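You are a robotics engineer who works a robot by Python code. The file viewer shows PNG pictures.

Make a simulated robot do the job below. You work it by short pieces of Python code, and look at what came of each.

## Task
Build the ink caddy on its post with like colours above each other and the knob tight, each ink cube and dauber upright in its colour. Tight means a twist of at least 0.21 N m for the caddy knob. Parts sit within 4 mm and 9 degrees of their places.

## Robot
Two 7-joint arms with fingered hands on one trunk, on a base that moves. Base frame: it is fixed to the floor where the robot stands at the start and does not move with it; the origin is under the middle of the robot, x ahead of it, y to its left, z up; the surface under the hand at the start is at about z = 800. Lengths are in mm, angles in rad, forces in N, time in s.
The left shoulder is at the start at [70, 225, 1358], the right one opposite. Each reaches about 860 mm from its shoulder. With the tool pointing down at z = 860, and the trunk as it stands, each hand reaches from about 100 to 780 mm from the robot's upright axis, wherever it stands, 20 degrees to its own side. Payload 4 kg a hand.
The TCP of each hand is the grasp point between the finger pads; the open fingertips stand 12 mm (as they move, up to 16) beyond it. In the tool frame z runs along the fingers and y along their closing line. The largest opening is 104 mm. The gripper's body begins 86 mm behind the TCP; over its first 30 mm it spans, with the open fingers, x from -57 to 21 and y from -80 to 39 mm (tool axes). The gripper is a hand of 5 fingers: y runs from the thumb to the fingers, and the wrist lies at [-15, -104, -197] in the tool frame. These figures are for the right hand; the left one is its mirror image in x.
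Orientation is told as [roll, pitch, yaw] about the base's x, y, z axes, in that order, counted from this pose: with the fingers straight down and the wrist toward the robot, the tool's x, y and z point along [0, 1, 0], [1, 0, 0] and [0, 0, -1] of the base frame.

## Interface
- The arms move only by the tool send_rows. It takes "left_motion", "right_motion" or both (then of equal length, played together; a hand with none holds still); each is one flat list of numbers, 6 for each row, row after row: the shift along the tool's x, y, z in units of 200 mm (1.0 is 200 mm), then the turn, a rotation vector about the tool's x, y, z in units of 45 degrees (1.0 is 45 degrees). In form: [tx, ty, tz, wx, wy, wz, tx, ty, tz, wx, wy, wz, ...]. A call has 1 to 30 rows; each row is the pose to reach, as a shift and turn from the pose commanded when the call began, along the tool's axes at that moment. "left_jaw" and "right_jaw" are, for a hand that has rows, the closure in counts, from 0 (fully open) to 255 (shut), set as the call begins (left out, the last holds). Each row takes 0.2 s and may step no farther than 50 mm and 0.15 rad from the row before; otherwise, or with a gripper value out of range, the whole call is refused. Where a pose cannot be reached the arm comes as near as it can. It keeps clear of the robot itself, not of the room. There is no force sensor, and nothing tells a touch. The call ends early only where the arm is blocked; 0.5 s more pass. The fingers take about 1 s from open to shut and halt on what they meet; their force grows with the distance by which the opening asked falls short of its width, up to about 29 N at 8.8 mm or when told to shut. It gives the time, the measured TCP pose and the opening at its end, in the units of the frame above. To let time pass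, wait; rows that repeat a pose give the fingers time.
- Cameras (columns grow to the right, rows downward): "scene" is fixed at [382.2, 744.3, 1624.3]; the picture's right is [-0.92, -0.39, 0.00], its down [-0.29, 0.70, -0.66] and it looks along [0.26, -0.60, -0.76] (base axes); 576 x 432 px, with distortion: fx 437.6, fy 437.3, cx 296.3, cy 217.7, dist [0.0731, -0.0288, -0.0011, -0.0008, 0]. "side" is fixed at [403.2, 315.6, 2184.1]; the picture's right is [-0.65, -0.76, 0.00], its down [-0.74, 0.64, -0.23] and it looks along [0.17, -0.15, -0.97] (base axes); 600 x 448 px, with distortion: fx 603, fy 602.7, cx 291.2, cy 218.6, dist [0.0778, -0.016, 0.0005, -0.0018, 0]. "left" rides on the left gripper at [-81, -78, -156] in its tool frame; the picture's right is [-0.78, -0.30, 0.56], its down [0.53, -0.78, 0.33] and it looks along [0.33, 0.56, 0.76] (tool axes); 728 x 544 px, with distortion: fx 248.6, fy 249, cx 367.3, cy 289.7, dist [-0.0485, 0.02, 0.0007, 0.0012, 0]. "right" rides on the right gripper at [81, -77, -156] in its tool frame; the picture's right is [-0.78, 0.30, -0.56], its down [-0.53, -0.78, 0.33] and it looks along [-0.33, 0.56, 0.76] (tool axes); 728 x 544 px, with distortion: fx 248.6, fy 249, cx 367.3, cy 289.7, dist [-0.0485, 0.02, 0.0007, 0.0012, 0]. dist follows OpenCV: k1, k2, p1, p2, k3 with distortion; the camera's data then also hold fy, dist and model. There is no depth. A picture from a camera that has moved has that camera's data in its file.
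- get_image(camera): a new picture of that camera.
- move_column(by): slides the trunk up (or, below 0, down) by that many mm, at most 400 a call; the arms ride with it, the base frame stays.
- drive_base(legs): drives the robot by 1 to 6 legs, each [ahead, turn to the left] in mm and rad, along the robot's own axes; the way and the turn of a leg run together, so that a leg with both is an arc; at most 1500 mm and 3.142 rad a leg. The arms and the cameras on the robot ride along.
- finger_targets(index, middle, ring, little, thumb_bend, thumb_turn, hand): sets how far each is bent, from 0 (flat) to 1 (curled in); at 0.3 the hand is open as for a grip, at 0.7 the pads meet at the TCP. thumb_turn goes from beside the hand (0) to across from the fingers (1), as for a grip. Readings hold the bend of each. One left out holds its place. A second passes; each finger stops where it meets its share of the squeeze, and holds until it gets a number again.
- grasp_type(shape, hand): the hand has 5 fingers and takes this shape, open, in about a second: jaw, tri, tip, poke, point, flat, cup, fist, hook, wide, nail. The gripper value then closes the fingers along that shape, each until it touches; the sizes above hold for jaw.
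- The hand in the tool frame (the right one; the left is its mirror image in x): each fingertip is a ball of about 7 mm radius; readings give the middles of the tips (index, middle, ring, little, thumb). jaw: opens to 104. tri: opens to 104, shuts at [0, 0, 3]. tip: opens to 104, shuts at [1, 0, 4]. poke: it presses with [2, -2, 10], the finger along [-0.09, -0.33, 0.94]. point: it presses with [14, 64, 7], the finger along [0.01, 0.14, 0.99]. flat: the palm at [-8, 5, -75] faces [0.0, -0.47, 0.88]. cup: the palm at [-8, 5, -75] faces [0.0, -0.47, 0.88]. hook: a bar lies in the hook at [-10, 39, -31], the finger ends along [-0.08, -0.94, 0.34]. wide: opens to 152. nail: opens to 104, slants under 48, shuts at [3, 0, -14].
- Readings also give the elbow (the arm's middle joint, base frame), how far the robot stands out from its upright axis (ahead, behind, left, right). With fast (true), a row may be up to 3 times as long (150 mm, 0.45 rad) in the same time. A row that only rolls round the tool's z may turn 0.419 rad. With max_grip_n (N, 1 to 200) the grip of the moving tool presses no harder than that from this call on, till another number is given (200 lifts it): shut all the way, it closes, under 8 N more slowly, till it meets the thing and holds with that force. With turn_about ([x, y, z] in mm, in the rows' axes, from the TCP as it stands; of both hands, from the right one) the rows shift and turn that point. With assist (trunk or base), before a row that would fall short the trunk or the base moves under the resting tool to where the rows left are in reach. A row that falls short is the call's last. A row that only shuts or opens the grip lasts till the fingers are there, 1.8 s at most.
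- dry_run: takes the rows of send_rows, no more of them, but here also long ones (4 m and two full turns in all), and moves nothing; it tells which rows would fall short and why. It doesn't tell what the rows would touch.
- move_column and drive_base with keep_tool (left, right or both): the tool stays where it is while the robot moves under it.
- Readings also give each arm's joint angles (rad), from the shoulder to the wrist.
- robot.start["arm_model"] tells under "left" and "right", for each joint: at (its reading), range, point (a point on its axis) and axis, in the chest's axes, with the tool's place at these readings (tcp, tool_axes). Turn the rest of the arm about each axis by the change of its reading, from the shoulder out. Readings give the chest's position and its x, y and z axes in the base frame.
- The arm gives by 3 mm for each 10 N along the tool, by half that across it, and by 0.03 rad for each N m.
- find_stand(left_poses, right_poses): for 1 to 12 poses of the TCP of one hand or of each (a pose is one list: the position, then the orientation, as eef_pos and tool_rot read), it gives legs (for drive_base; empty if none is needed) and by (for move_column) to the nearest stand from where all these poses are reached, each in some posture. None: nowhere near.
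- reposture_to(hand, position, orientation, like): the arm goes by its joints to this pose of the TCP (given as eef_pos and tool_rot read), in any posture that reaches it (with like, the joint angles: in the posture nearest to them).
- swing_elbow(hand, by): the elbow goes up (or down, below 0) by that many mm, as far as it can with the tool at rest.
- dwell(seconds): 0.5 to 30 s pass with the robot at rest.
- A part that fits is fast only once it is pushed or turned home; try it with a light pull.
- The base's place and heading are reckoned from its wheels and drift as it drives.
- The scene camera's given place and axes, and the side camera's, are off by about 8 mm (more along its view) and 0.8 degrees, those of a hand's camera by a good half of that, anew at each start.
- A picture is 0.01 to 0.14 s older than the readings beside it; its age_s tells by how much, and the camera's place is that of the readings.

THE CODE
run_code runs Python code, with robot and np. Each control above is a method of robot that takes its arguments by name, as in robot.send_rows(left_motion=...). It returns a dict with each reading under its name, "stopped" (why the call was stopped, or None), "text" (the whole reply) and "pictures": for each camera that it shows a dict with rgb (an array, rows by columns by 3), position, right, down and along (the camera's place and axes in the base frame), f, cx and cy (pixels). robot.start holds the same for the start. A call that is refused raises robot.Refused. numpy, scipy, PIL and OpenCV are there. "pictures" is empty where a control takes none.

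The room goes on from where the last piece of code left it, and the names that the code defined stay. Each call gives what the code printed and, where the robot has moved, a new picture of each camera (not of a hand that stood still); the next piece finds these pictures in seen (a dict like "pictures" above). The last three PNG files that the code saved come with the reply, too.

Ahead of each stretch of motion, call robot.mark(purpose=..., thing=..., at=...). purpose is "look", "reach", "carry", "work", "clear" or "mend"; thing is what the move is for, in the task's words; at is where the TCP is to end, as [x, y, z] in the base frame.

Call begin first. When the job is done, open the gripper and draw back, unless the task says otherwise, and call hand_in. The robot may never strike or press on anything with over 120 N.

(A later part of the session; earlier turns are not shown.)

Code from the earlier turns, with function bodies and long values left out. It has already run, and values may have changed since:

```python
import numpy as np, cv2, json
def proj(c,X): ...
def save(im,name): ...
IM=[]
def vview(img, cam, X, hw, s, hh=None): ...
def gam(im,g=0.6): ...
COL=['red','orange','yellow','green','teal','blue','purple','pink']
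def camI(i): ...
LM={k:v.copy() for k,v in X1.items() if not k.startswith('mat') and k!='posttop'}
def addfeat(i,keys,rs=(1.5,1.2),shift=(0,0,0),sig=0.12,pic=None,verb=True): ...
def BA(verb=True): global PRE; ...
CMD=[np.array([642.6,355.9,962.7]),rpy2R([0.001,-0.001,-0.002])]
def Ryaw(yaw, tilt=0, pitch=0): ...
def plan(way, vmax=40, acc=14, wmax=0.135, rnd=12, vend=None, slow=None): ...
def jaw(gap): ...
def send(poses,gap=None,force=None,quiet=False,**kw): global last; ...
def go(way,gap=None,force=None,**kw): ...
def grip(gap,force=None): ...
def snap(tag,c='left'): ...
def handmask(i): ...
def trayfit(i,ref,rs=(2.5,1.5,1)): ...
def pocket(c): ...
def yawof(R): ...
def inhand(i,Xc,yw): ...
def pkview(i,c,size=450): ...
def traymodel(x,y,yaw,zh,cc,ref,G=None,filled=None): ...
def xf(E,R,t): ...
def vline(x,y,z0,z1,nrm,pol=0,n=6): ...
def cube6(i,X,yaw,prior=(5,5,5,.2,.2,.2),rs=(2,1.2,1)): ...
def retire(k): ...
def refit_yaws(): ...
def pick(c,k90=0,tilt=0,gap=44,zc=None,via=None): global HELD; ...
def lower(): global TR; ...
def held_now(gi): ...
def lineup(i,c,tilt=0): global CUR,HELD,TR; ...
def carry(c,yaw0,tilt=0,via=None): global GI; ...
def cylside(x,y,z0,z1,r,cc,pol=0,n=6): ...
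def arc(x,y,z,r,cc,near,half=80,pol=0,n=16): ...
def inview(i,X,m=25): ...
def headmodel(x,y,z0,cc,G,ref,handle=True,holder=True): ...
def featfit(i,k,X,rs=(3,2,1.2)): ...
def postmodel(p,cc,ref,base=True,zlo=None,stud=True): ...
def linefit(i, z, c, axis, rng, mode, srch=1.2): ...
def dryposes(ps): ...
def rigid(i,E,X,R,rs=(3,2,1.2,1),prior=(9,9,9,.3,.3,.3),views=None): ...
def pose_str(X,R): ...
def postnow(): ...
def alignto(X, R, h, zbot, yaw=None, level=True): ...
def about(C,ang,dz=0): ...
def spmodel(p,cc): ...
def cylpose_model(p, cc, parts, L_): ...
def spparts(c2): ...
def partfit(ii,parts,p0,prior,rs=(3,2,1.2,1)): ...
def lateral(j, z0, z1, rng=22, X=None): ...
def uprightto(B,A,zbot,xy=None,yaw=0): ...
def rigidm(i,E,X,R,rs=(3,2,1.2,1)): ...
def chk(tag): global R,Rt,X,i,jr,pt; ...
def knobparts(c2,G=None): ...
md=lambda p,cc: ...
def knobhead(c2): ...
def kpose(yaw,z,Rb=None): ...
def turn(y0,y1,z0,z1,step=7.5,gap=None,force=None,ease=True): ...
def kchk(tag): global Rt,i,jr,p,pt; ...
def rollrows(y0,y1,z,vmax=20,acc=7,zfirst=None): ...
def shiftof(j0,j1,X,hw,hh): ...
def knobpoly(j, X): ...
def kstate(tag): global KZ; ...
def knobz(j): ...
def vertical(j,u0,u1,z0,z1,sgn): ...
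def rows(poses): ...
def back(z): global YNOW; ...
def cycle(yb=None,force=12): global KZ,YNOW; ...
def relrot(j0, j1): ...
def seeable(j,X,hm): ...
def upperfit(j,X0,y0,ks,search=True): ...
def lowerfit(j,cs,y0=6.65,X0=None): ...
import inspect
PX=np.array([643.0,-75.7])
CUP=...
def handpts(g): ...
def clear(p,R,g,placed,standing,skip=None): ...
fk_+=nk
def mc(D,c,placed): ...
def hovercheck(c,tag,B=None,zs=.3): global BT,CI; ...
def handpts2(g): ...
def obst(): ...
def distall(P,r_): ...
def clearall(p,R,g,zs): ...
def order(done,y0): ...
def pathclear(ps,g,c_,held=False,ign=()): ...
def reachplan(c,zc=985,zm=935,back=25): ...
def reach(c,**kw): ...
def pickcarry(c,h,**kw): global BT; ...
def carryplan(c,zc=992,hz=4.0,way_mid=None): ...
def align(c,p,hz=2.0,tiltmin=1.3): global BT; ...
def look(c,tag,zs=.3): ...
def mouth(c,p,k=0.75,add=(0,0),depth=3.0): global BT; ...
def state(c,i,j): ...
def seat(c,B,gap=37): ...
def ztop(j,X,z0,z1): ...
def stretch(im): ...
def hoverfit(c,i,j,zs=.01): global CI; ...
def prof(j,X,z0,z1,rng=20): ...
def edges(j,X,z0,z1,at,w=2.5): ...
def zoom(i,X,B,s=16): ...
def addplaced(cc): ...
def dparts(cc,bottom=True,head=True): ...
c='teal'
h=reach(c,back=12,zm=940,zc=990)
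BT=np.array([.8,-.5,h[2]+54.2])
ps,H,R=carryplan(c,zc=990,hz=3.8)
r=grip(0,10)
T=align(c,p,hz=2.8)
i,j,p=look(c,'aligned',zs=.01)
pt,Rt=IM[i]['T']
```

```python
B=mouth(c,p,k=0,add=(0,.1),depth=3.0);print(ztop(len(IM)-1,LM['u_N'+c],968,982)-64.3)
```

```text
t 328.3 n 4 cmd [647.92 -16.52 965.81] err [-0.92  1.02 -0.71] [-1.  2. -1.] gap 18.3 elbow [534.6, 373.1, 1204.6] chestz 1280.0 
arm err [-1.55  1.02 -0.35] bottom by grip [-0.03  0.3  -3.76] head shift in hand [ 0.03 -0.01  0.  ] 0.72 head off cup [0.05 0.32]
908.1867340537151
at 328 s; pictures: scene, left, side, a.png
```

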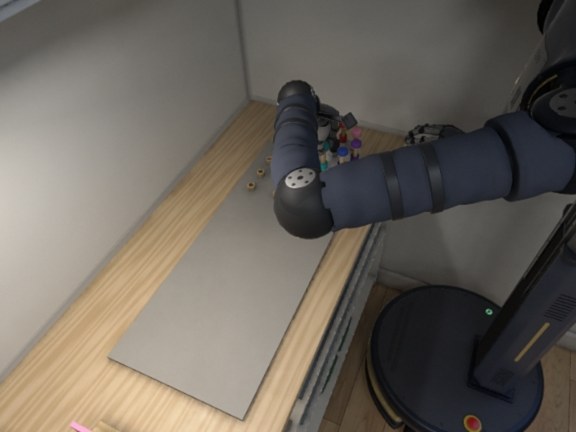

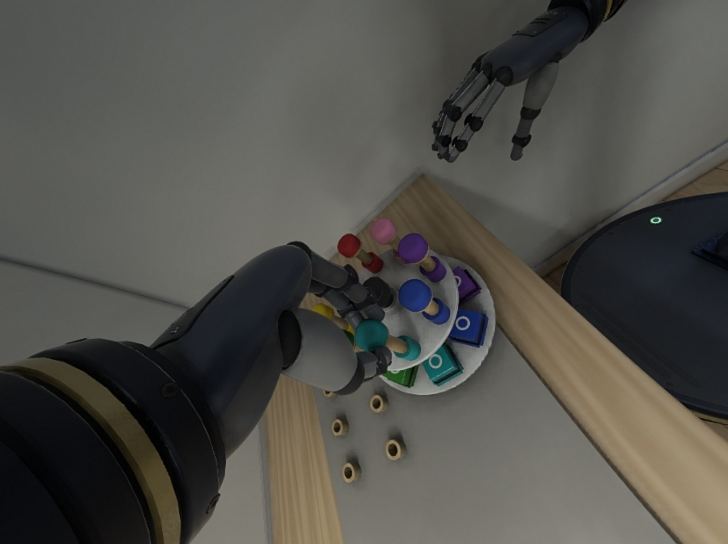

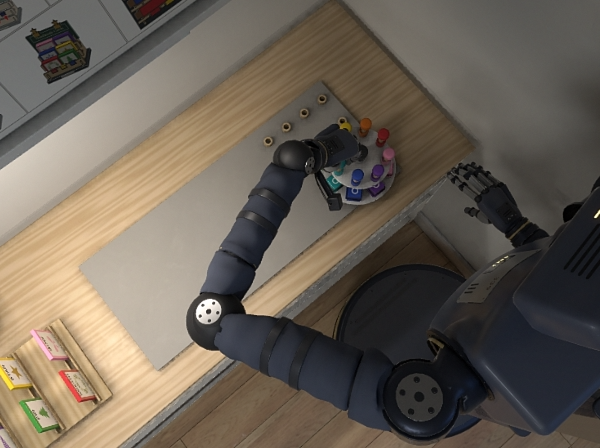

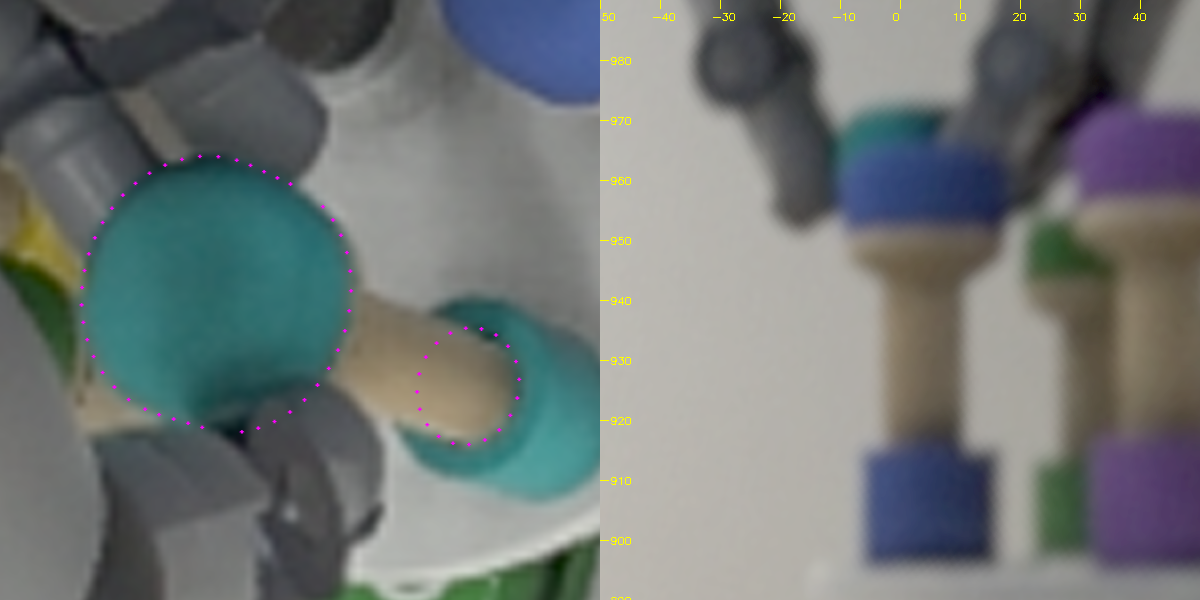

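```python
seat(c,B+[0,0,.3],gap=36)
```

```text
t 329.7 n 5 cmd [647.93 -16.69 950.7 ] err [-3.03  0.69  0.1 ] [-1.  3. -2.] gap 17.9 elbow [530.7, 371.5, 1196.8] chestz 1280.0 
arm err [-2.41  0.55  0.56] bottom by grip [ -0.92  -0.38 -17.95] head shift in hand [-0.   -0.62 -0.03] 0.65 head off cup [-0.8   0.29]
t 331.4 n 1 cmd [647.93 -16.69 950.7 ] err [-2.63  0.59  0.7 ] [-0.  3. -1.] gap 35.2 elbow [528.2, 371.4, 1200.4] chestz 1280.0 
stands [647.95 -18.11 895.75] (0.89, 0.19) tilt [0.14 0.17]
at 331 s; pictures: scene, left, side, a.png
```

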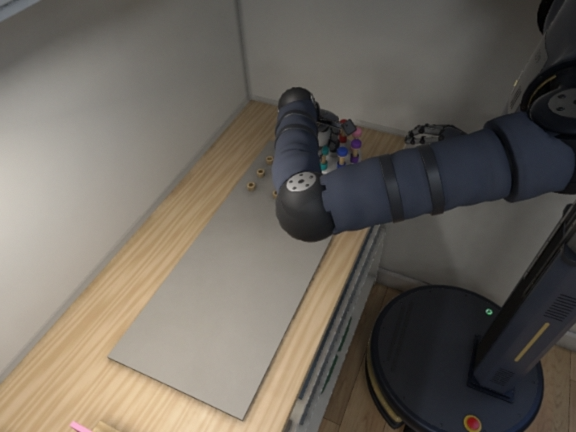

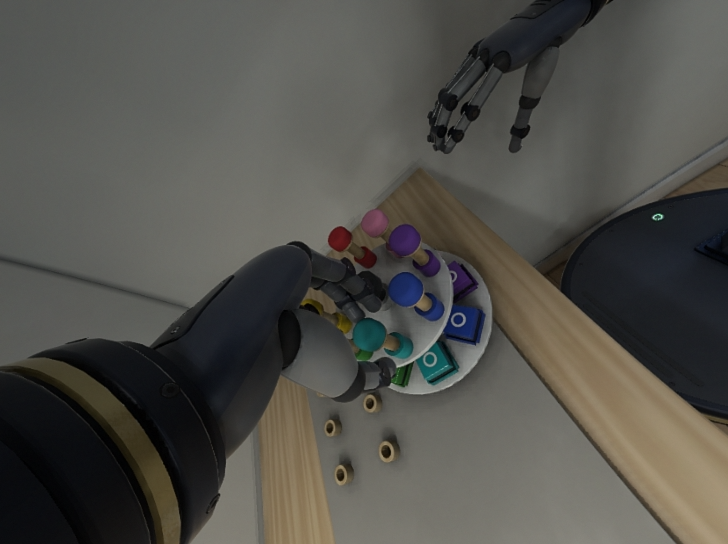

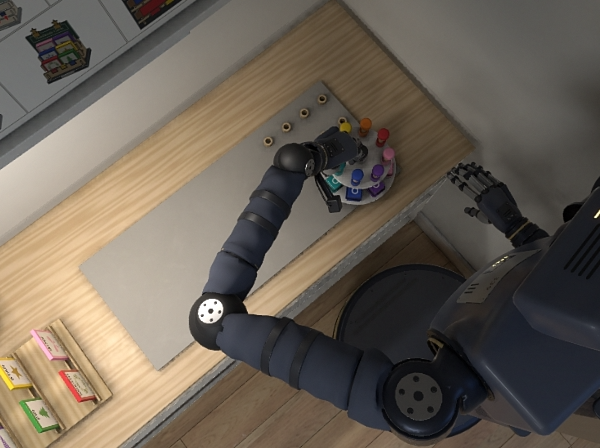

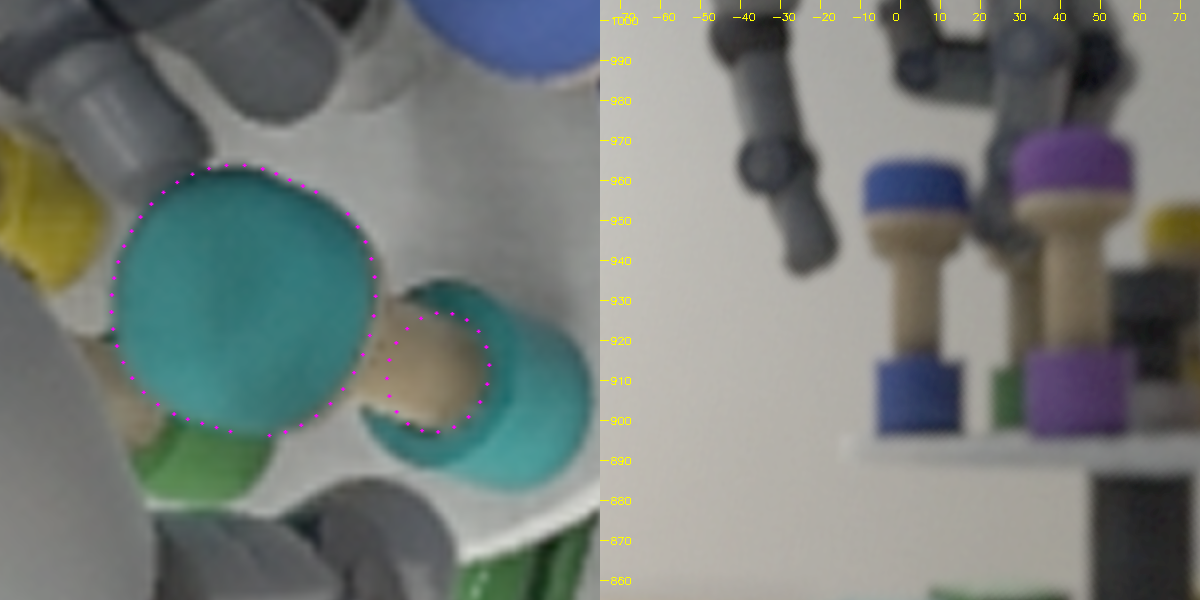

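```python
R=Ryaw(-80);END=np.array([640,130,1020.])
ps1=plan([(CMD[0]+[0,0,42],CMD[1])]);print(pathclear(ps1,38,'teal'));assert dryposes(ps1+[(END,R)])
robot.mark(purpose='clear',thing='ink caddy',at=END.tolist())
send(ps1);go([(END,R)],gap=103)
i=snap('final');addfeat(i,fk_,rs=(3,2,1.2));BA(False);j=snap('final','right')
u=proj(camI(i),np.r_[PX,890])[0].astype(int);im=IM[i]['pic']['rgb']
save(gam(cv2.resize(im[max(0,u[1]-110):u[1]+110,u[0]-130:u[0]+130],None,fx=4.5,fy=4.5,interpolation=cv2.INTER_CUBIC),.6),'a.png')
save(gam(vview(IM[j]['pic']['rgb'],camI(j),[*PX,885],115,4.5,95),.6),'b.png')
k=snap('final','side');u=proj(camI(k),np.r_[PX,880])[0].astype(int);save(gam(cv2.resize(IM[k]['pic']['rgb'][u[1]-80:u[1]+60,u[0]-110:u[0]+60],None,fx=6,fy=6,interpolation=cv2.INTER_CUBIC),.7),'c.png')
```

```text
(13.5, 'head green', 0, array([648., -17., 956.]))
every row is in reach

t 332.6 n 4 cmd [647.93 -16.69 992.7 ] err [-2.53  0.89  0.5 ] [-0.  3. -1.] gap 35.1 elbow [534.8, 378.4, 1221.0] chestz 1276.3 
t 334.3 n 7 cmd [ 640.  130. 1020.] err [-2.3  0.5  0.6] [-5.  2. -8.] gap 97.4 elbow [448.7, 483.1, 1246.4] chestz 1275.8 
213 d_Pblue(0.5,0.0) d_Pgreen(-0.0,-0.2) d_Ppurple(0.2,0.3) d_Pred(-0.1,0.1)
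at 338 s; pictures: scene, left, side, a.png, b.png, c.png
```

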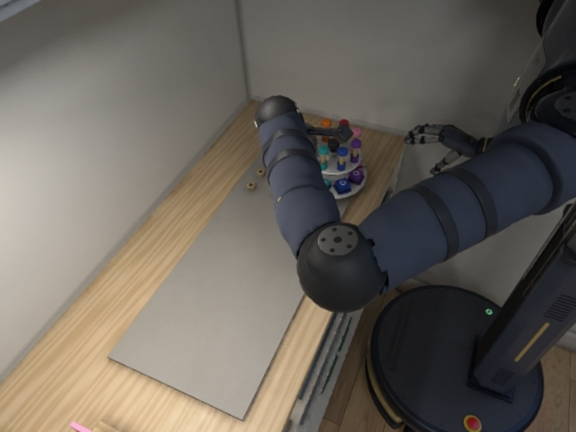

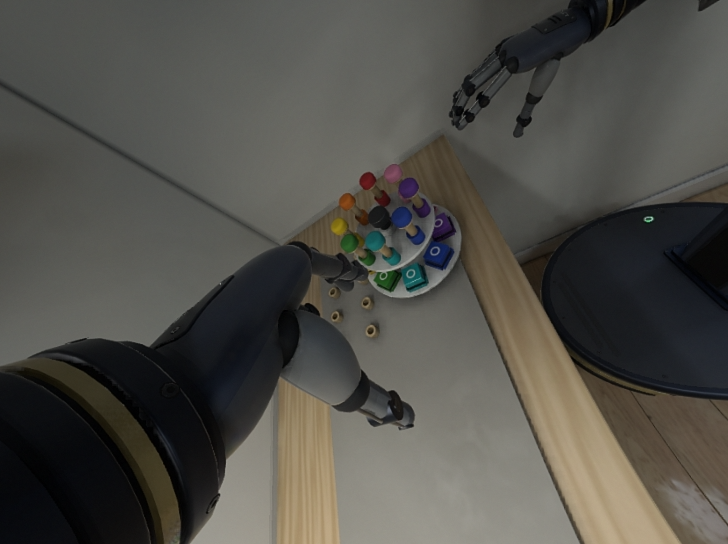

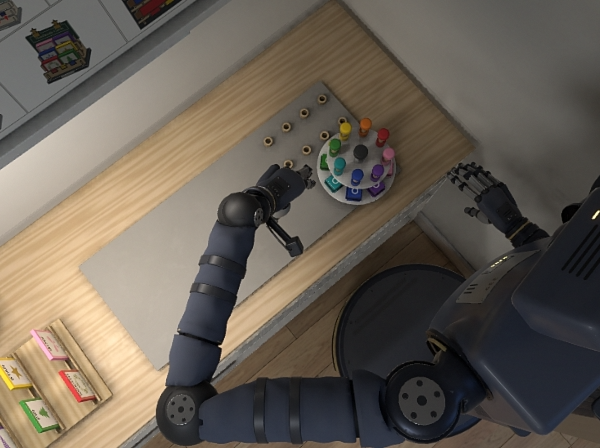

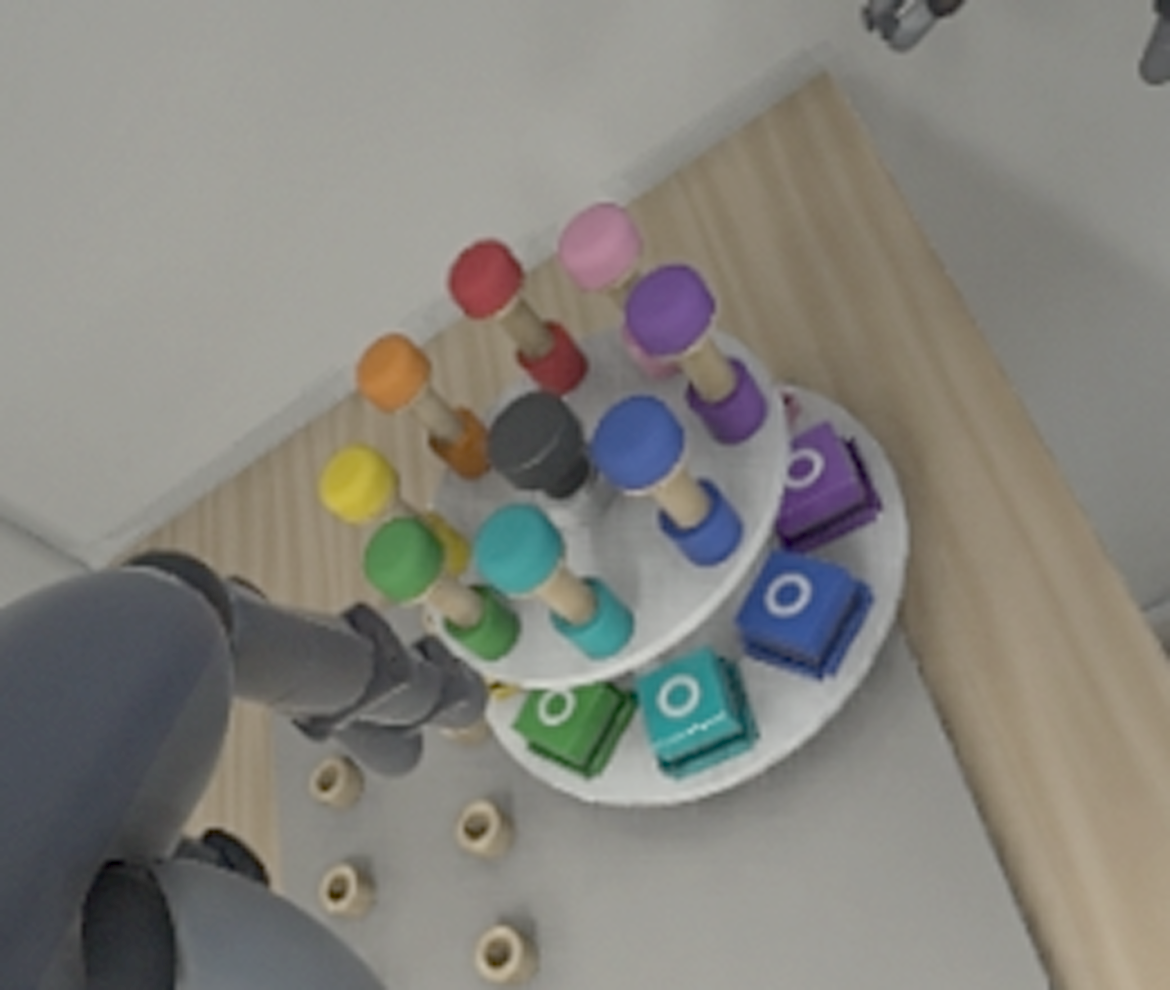

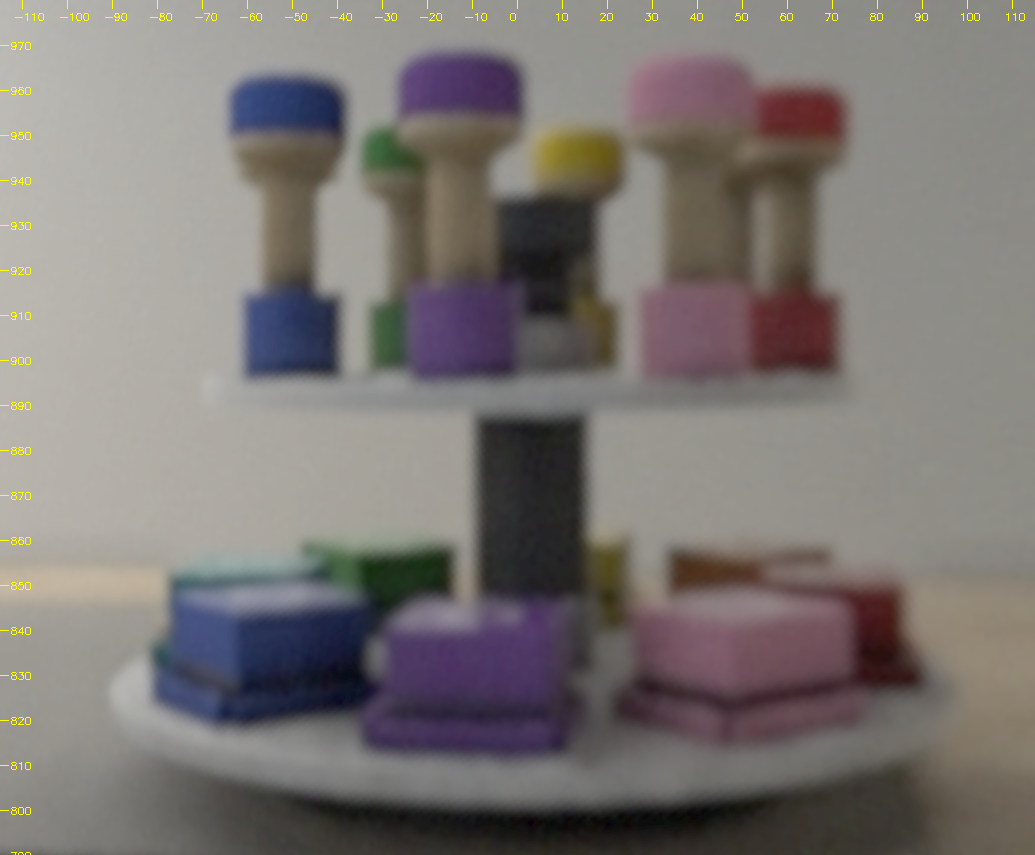

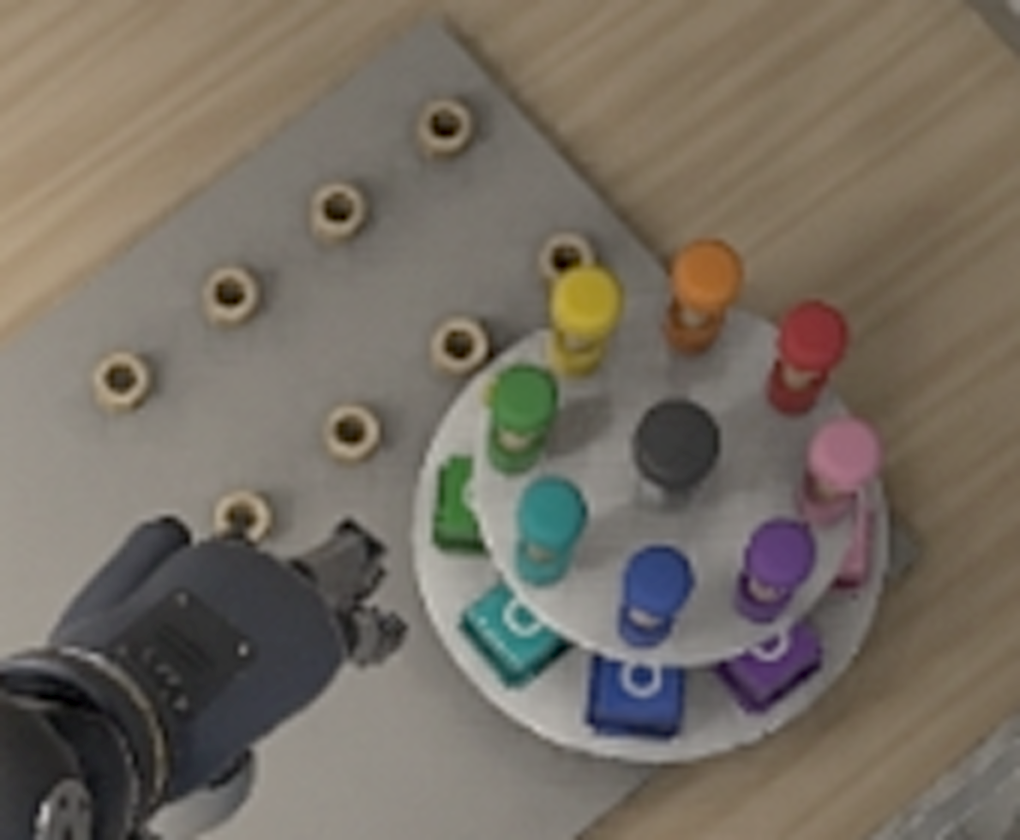

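```python
i2=snap('final 2');addfeat(i2,fk_,rs=(3,2,1.2),verb=False);BA(False)
for cc in COL:
    X=np.r_[LM['u_N'+cc][:2],948.8];o=[]
    for n in(i,i2):
        p_,inl,med,Ps=featfit(n,'d_',X,rs=(2,1.5,1.2));o.append(((p_-X[:2]).round(1).tolist(),round(inl,2)))
    print(cc,o)
print('knob top by right cam before/now',ztop(119,PX,928,942).round(2),ztop(j,PX,928,942).round(2))
a=IM[119]['pic']['rgb'].astype(float);b=IM[j]['pic']['rgb'].astype(float)
save(np.vstack([gam(vview(IM[n]['pic']['rgb'],camI(n),[*PX,835],115,4.5,35),.6) for n in(119,j)]),'a.png')
for n in(i2,201):
    try: print(lowerfit)
    except Exception as e: print(e)
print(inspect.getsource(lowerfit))
```

```text
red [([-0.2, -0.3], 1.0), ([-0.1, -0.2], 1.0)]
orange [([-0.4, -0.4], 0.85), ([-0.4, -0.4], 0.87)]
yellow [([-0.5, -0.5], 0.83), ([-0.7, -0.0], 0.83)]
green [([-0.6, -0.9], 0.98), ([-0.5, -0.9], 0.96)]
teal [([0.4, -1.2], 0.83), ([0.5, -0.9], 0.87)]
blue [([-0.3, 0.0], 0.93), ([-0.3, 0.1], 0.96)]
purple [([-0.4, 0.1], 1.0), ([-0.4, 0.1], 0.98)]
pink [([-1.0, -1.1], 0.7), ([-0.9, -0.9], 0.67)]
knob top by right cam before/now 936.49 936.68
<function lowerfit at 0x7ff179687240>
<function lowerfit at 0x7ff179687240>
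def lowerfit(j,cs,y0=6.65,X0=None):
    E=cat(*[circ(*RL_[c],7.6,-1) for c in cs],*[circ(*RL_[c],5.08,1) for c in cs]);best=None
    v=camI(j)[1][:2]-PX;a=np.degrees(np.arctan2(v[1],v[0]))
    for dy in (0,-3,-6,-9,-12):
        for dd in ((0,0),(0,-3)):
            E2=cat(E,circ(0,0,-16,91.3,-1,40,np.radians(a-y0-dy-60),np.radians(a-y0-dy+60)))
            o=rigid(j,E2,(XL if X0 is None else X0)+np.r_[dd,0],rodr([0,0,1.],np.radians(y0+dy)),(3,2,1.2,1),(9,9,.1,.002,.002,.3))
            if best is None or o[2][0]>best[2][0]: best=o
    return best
at 340 s; pictures: a.png
```

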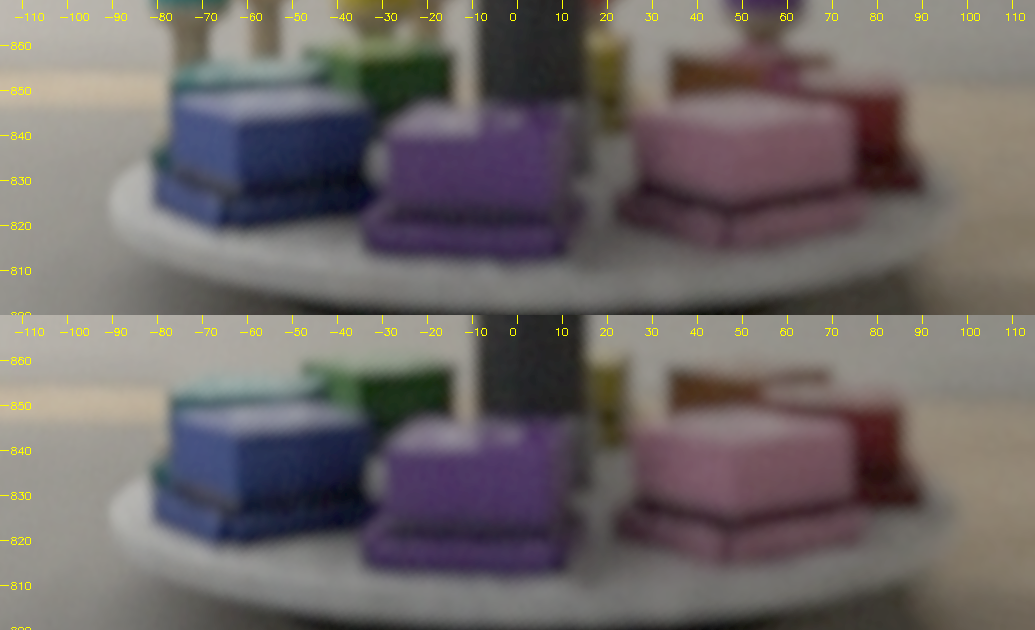

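Request:
hand_in()

```text
Handed in.
```

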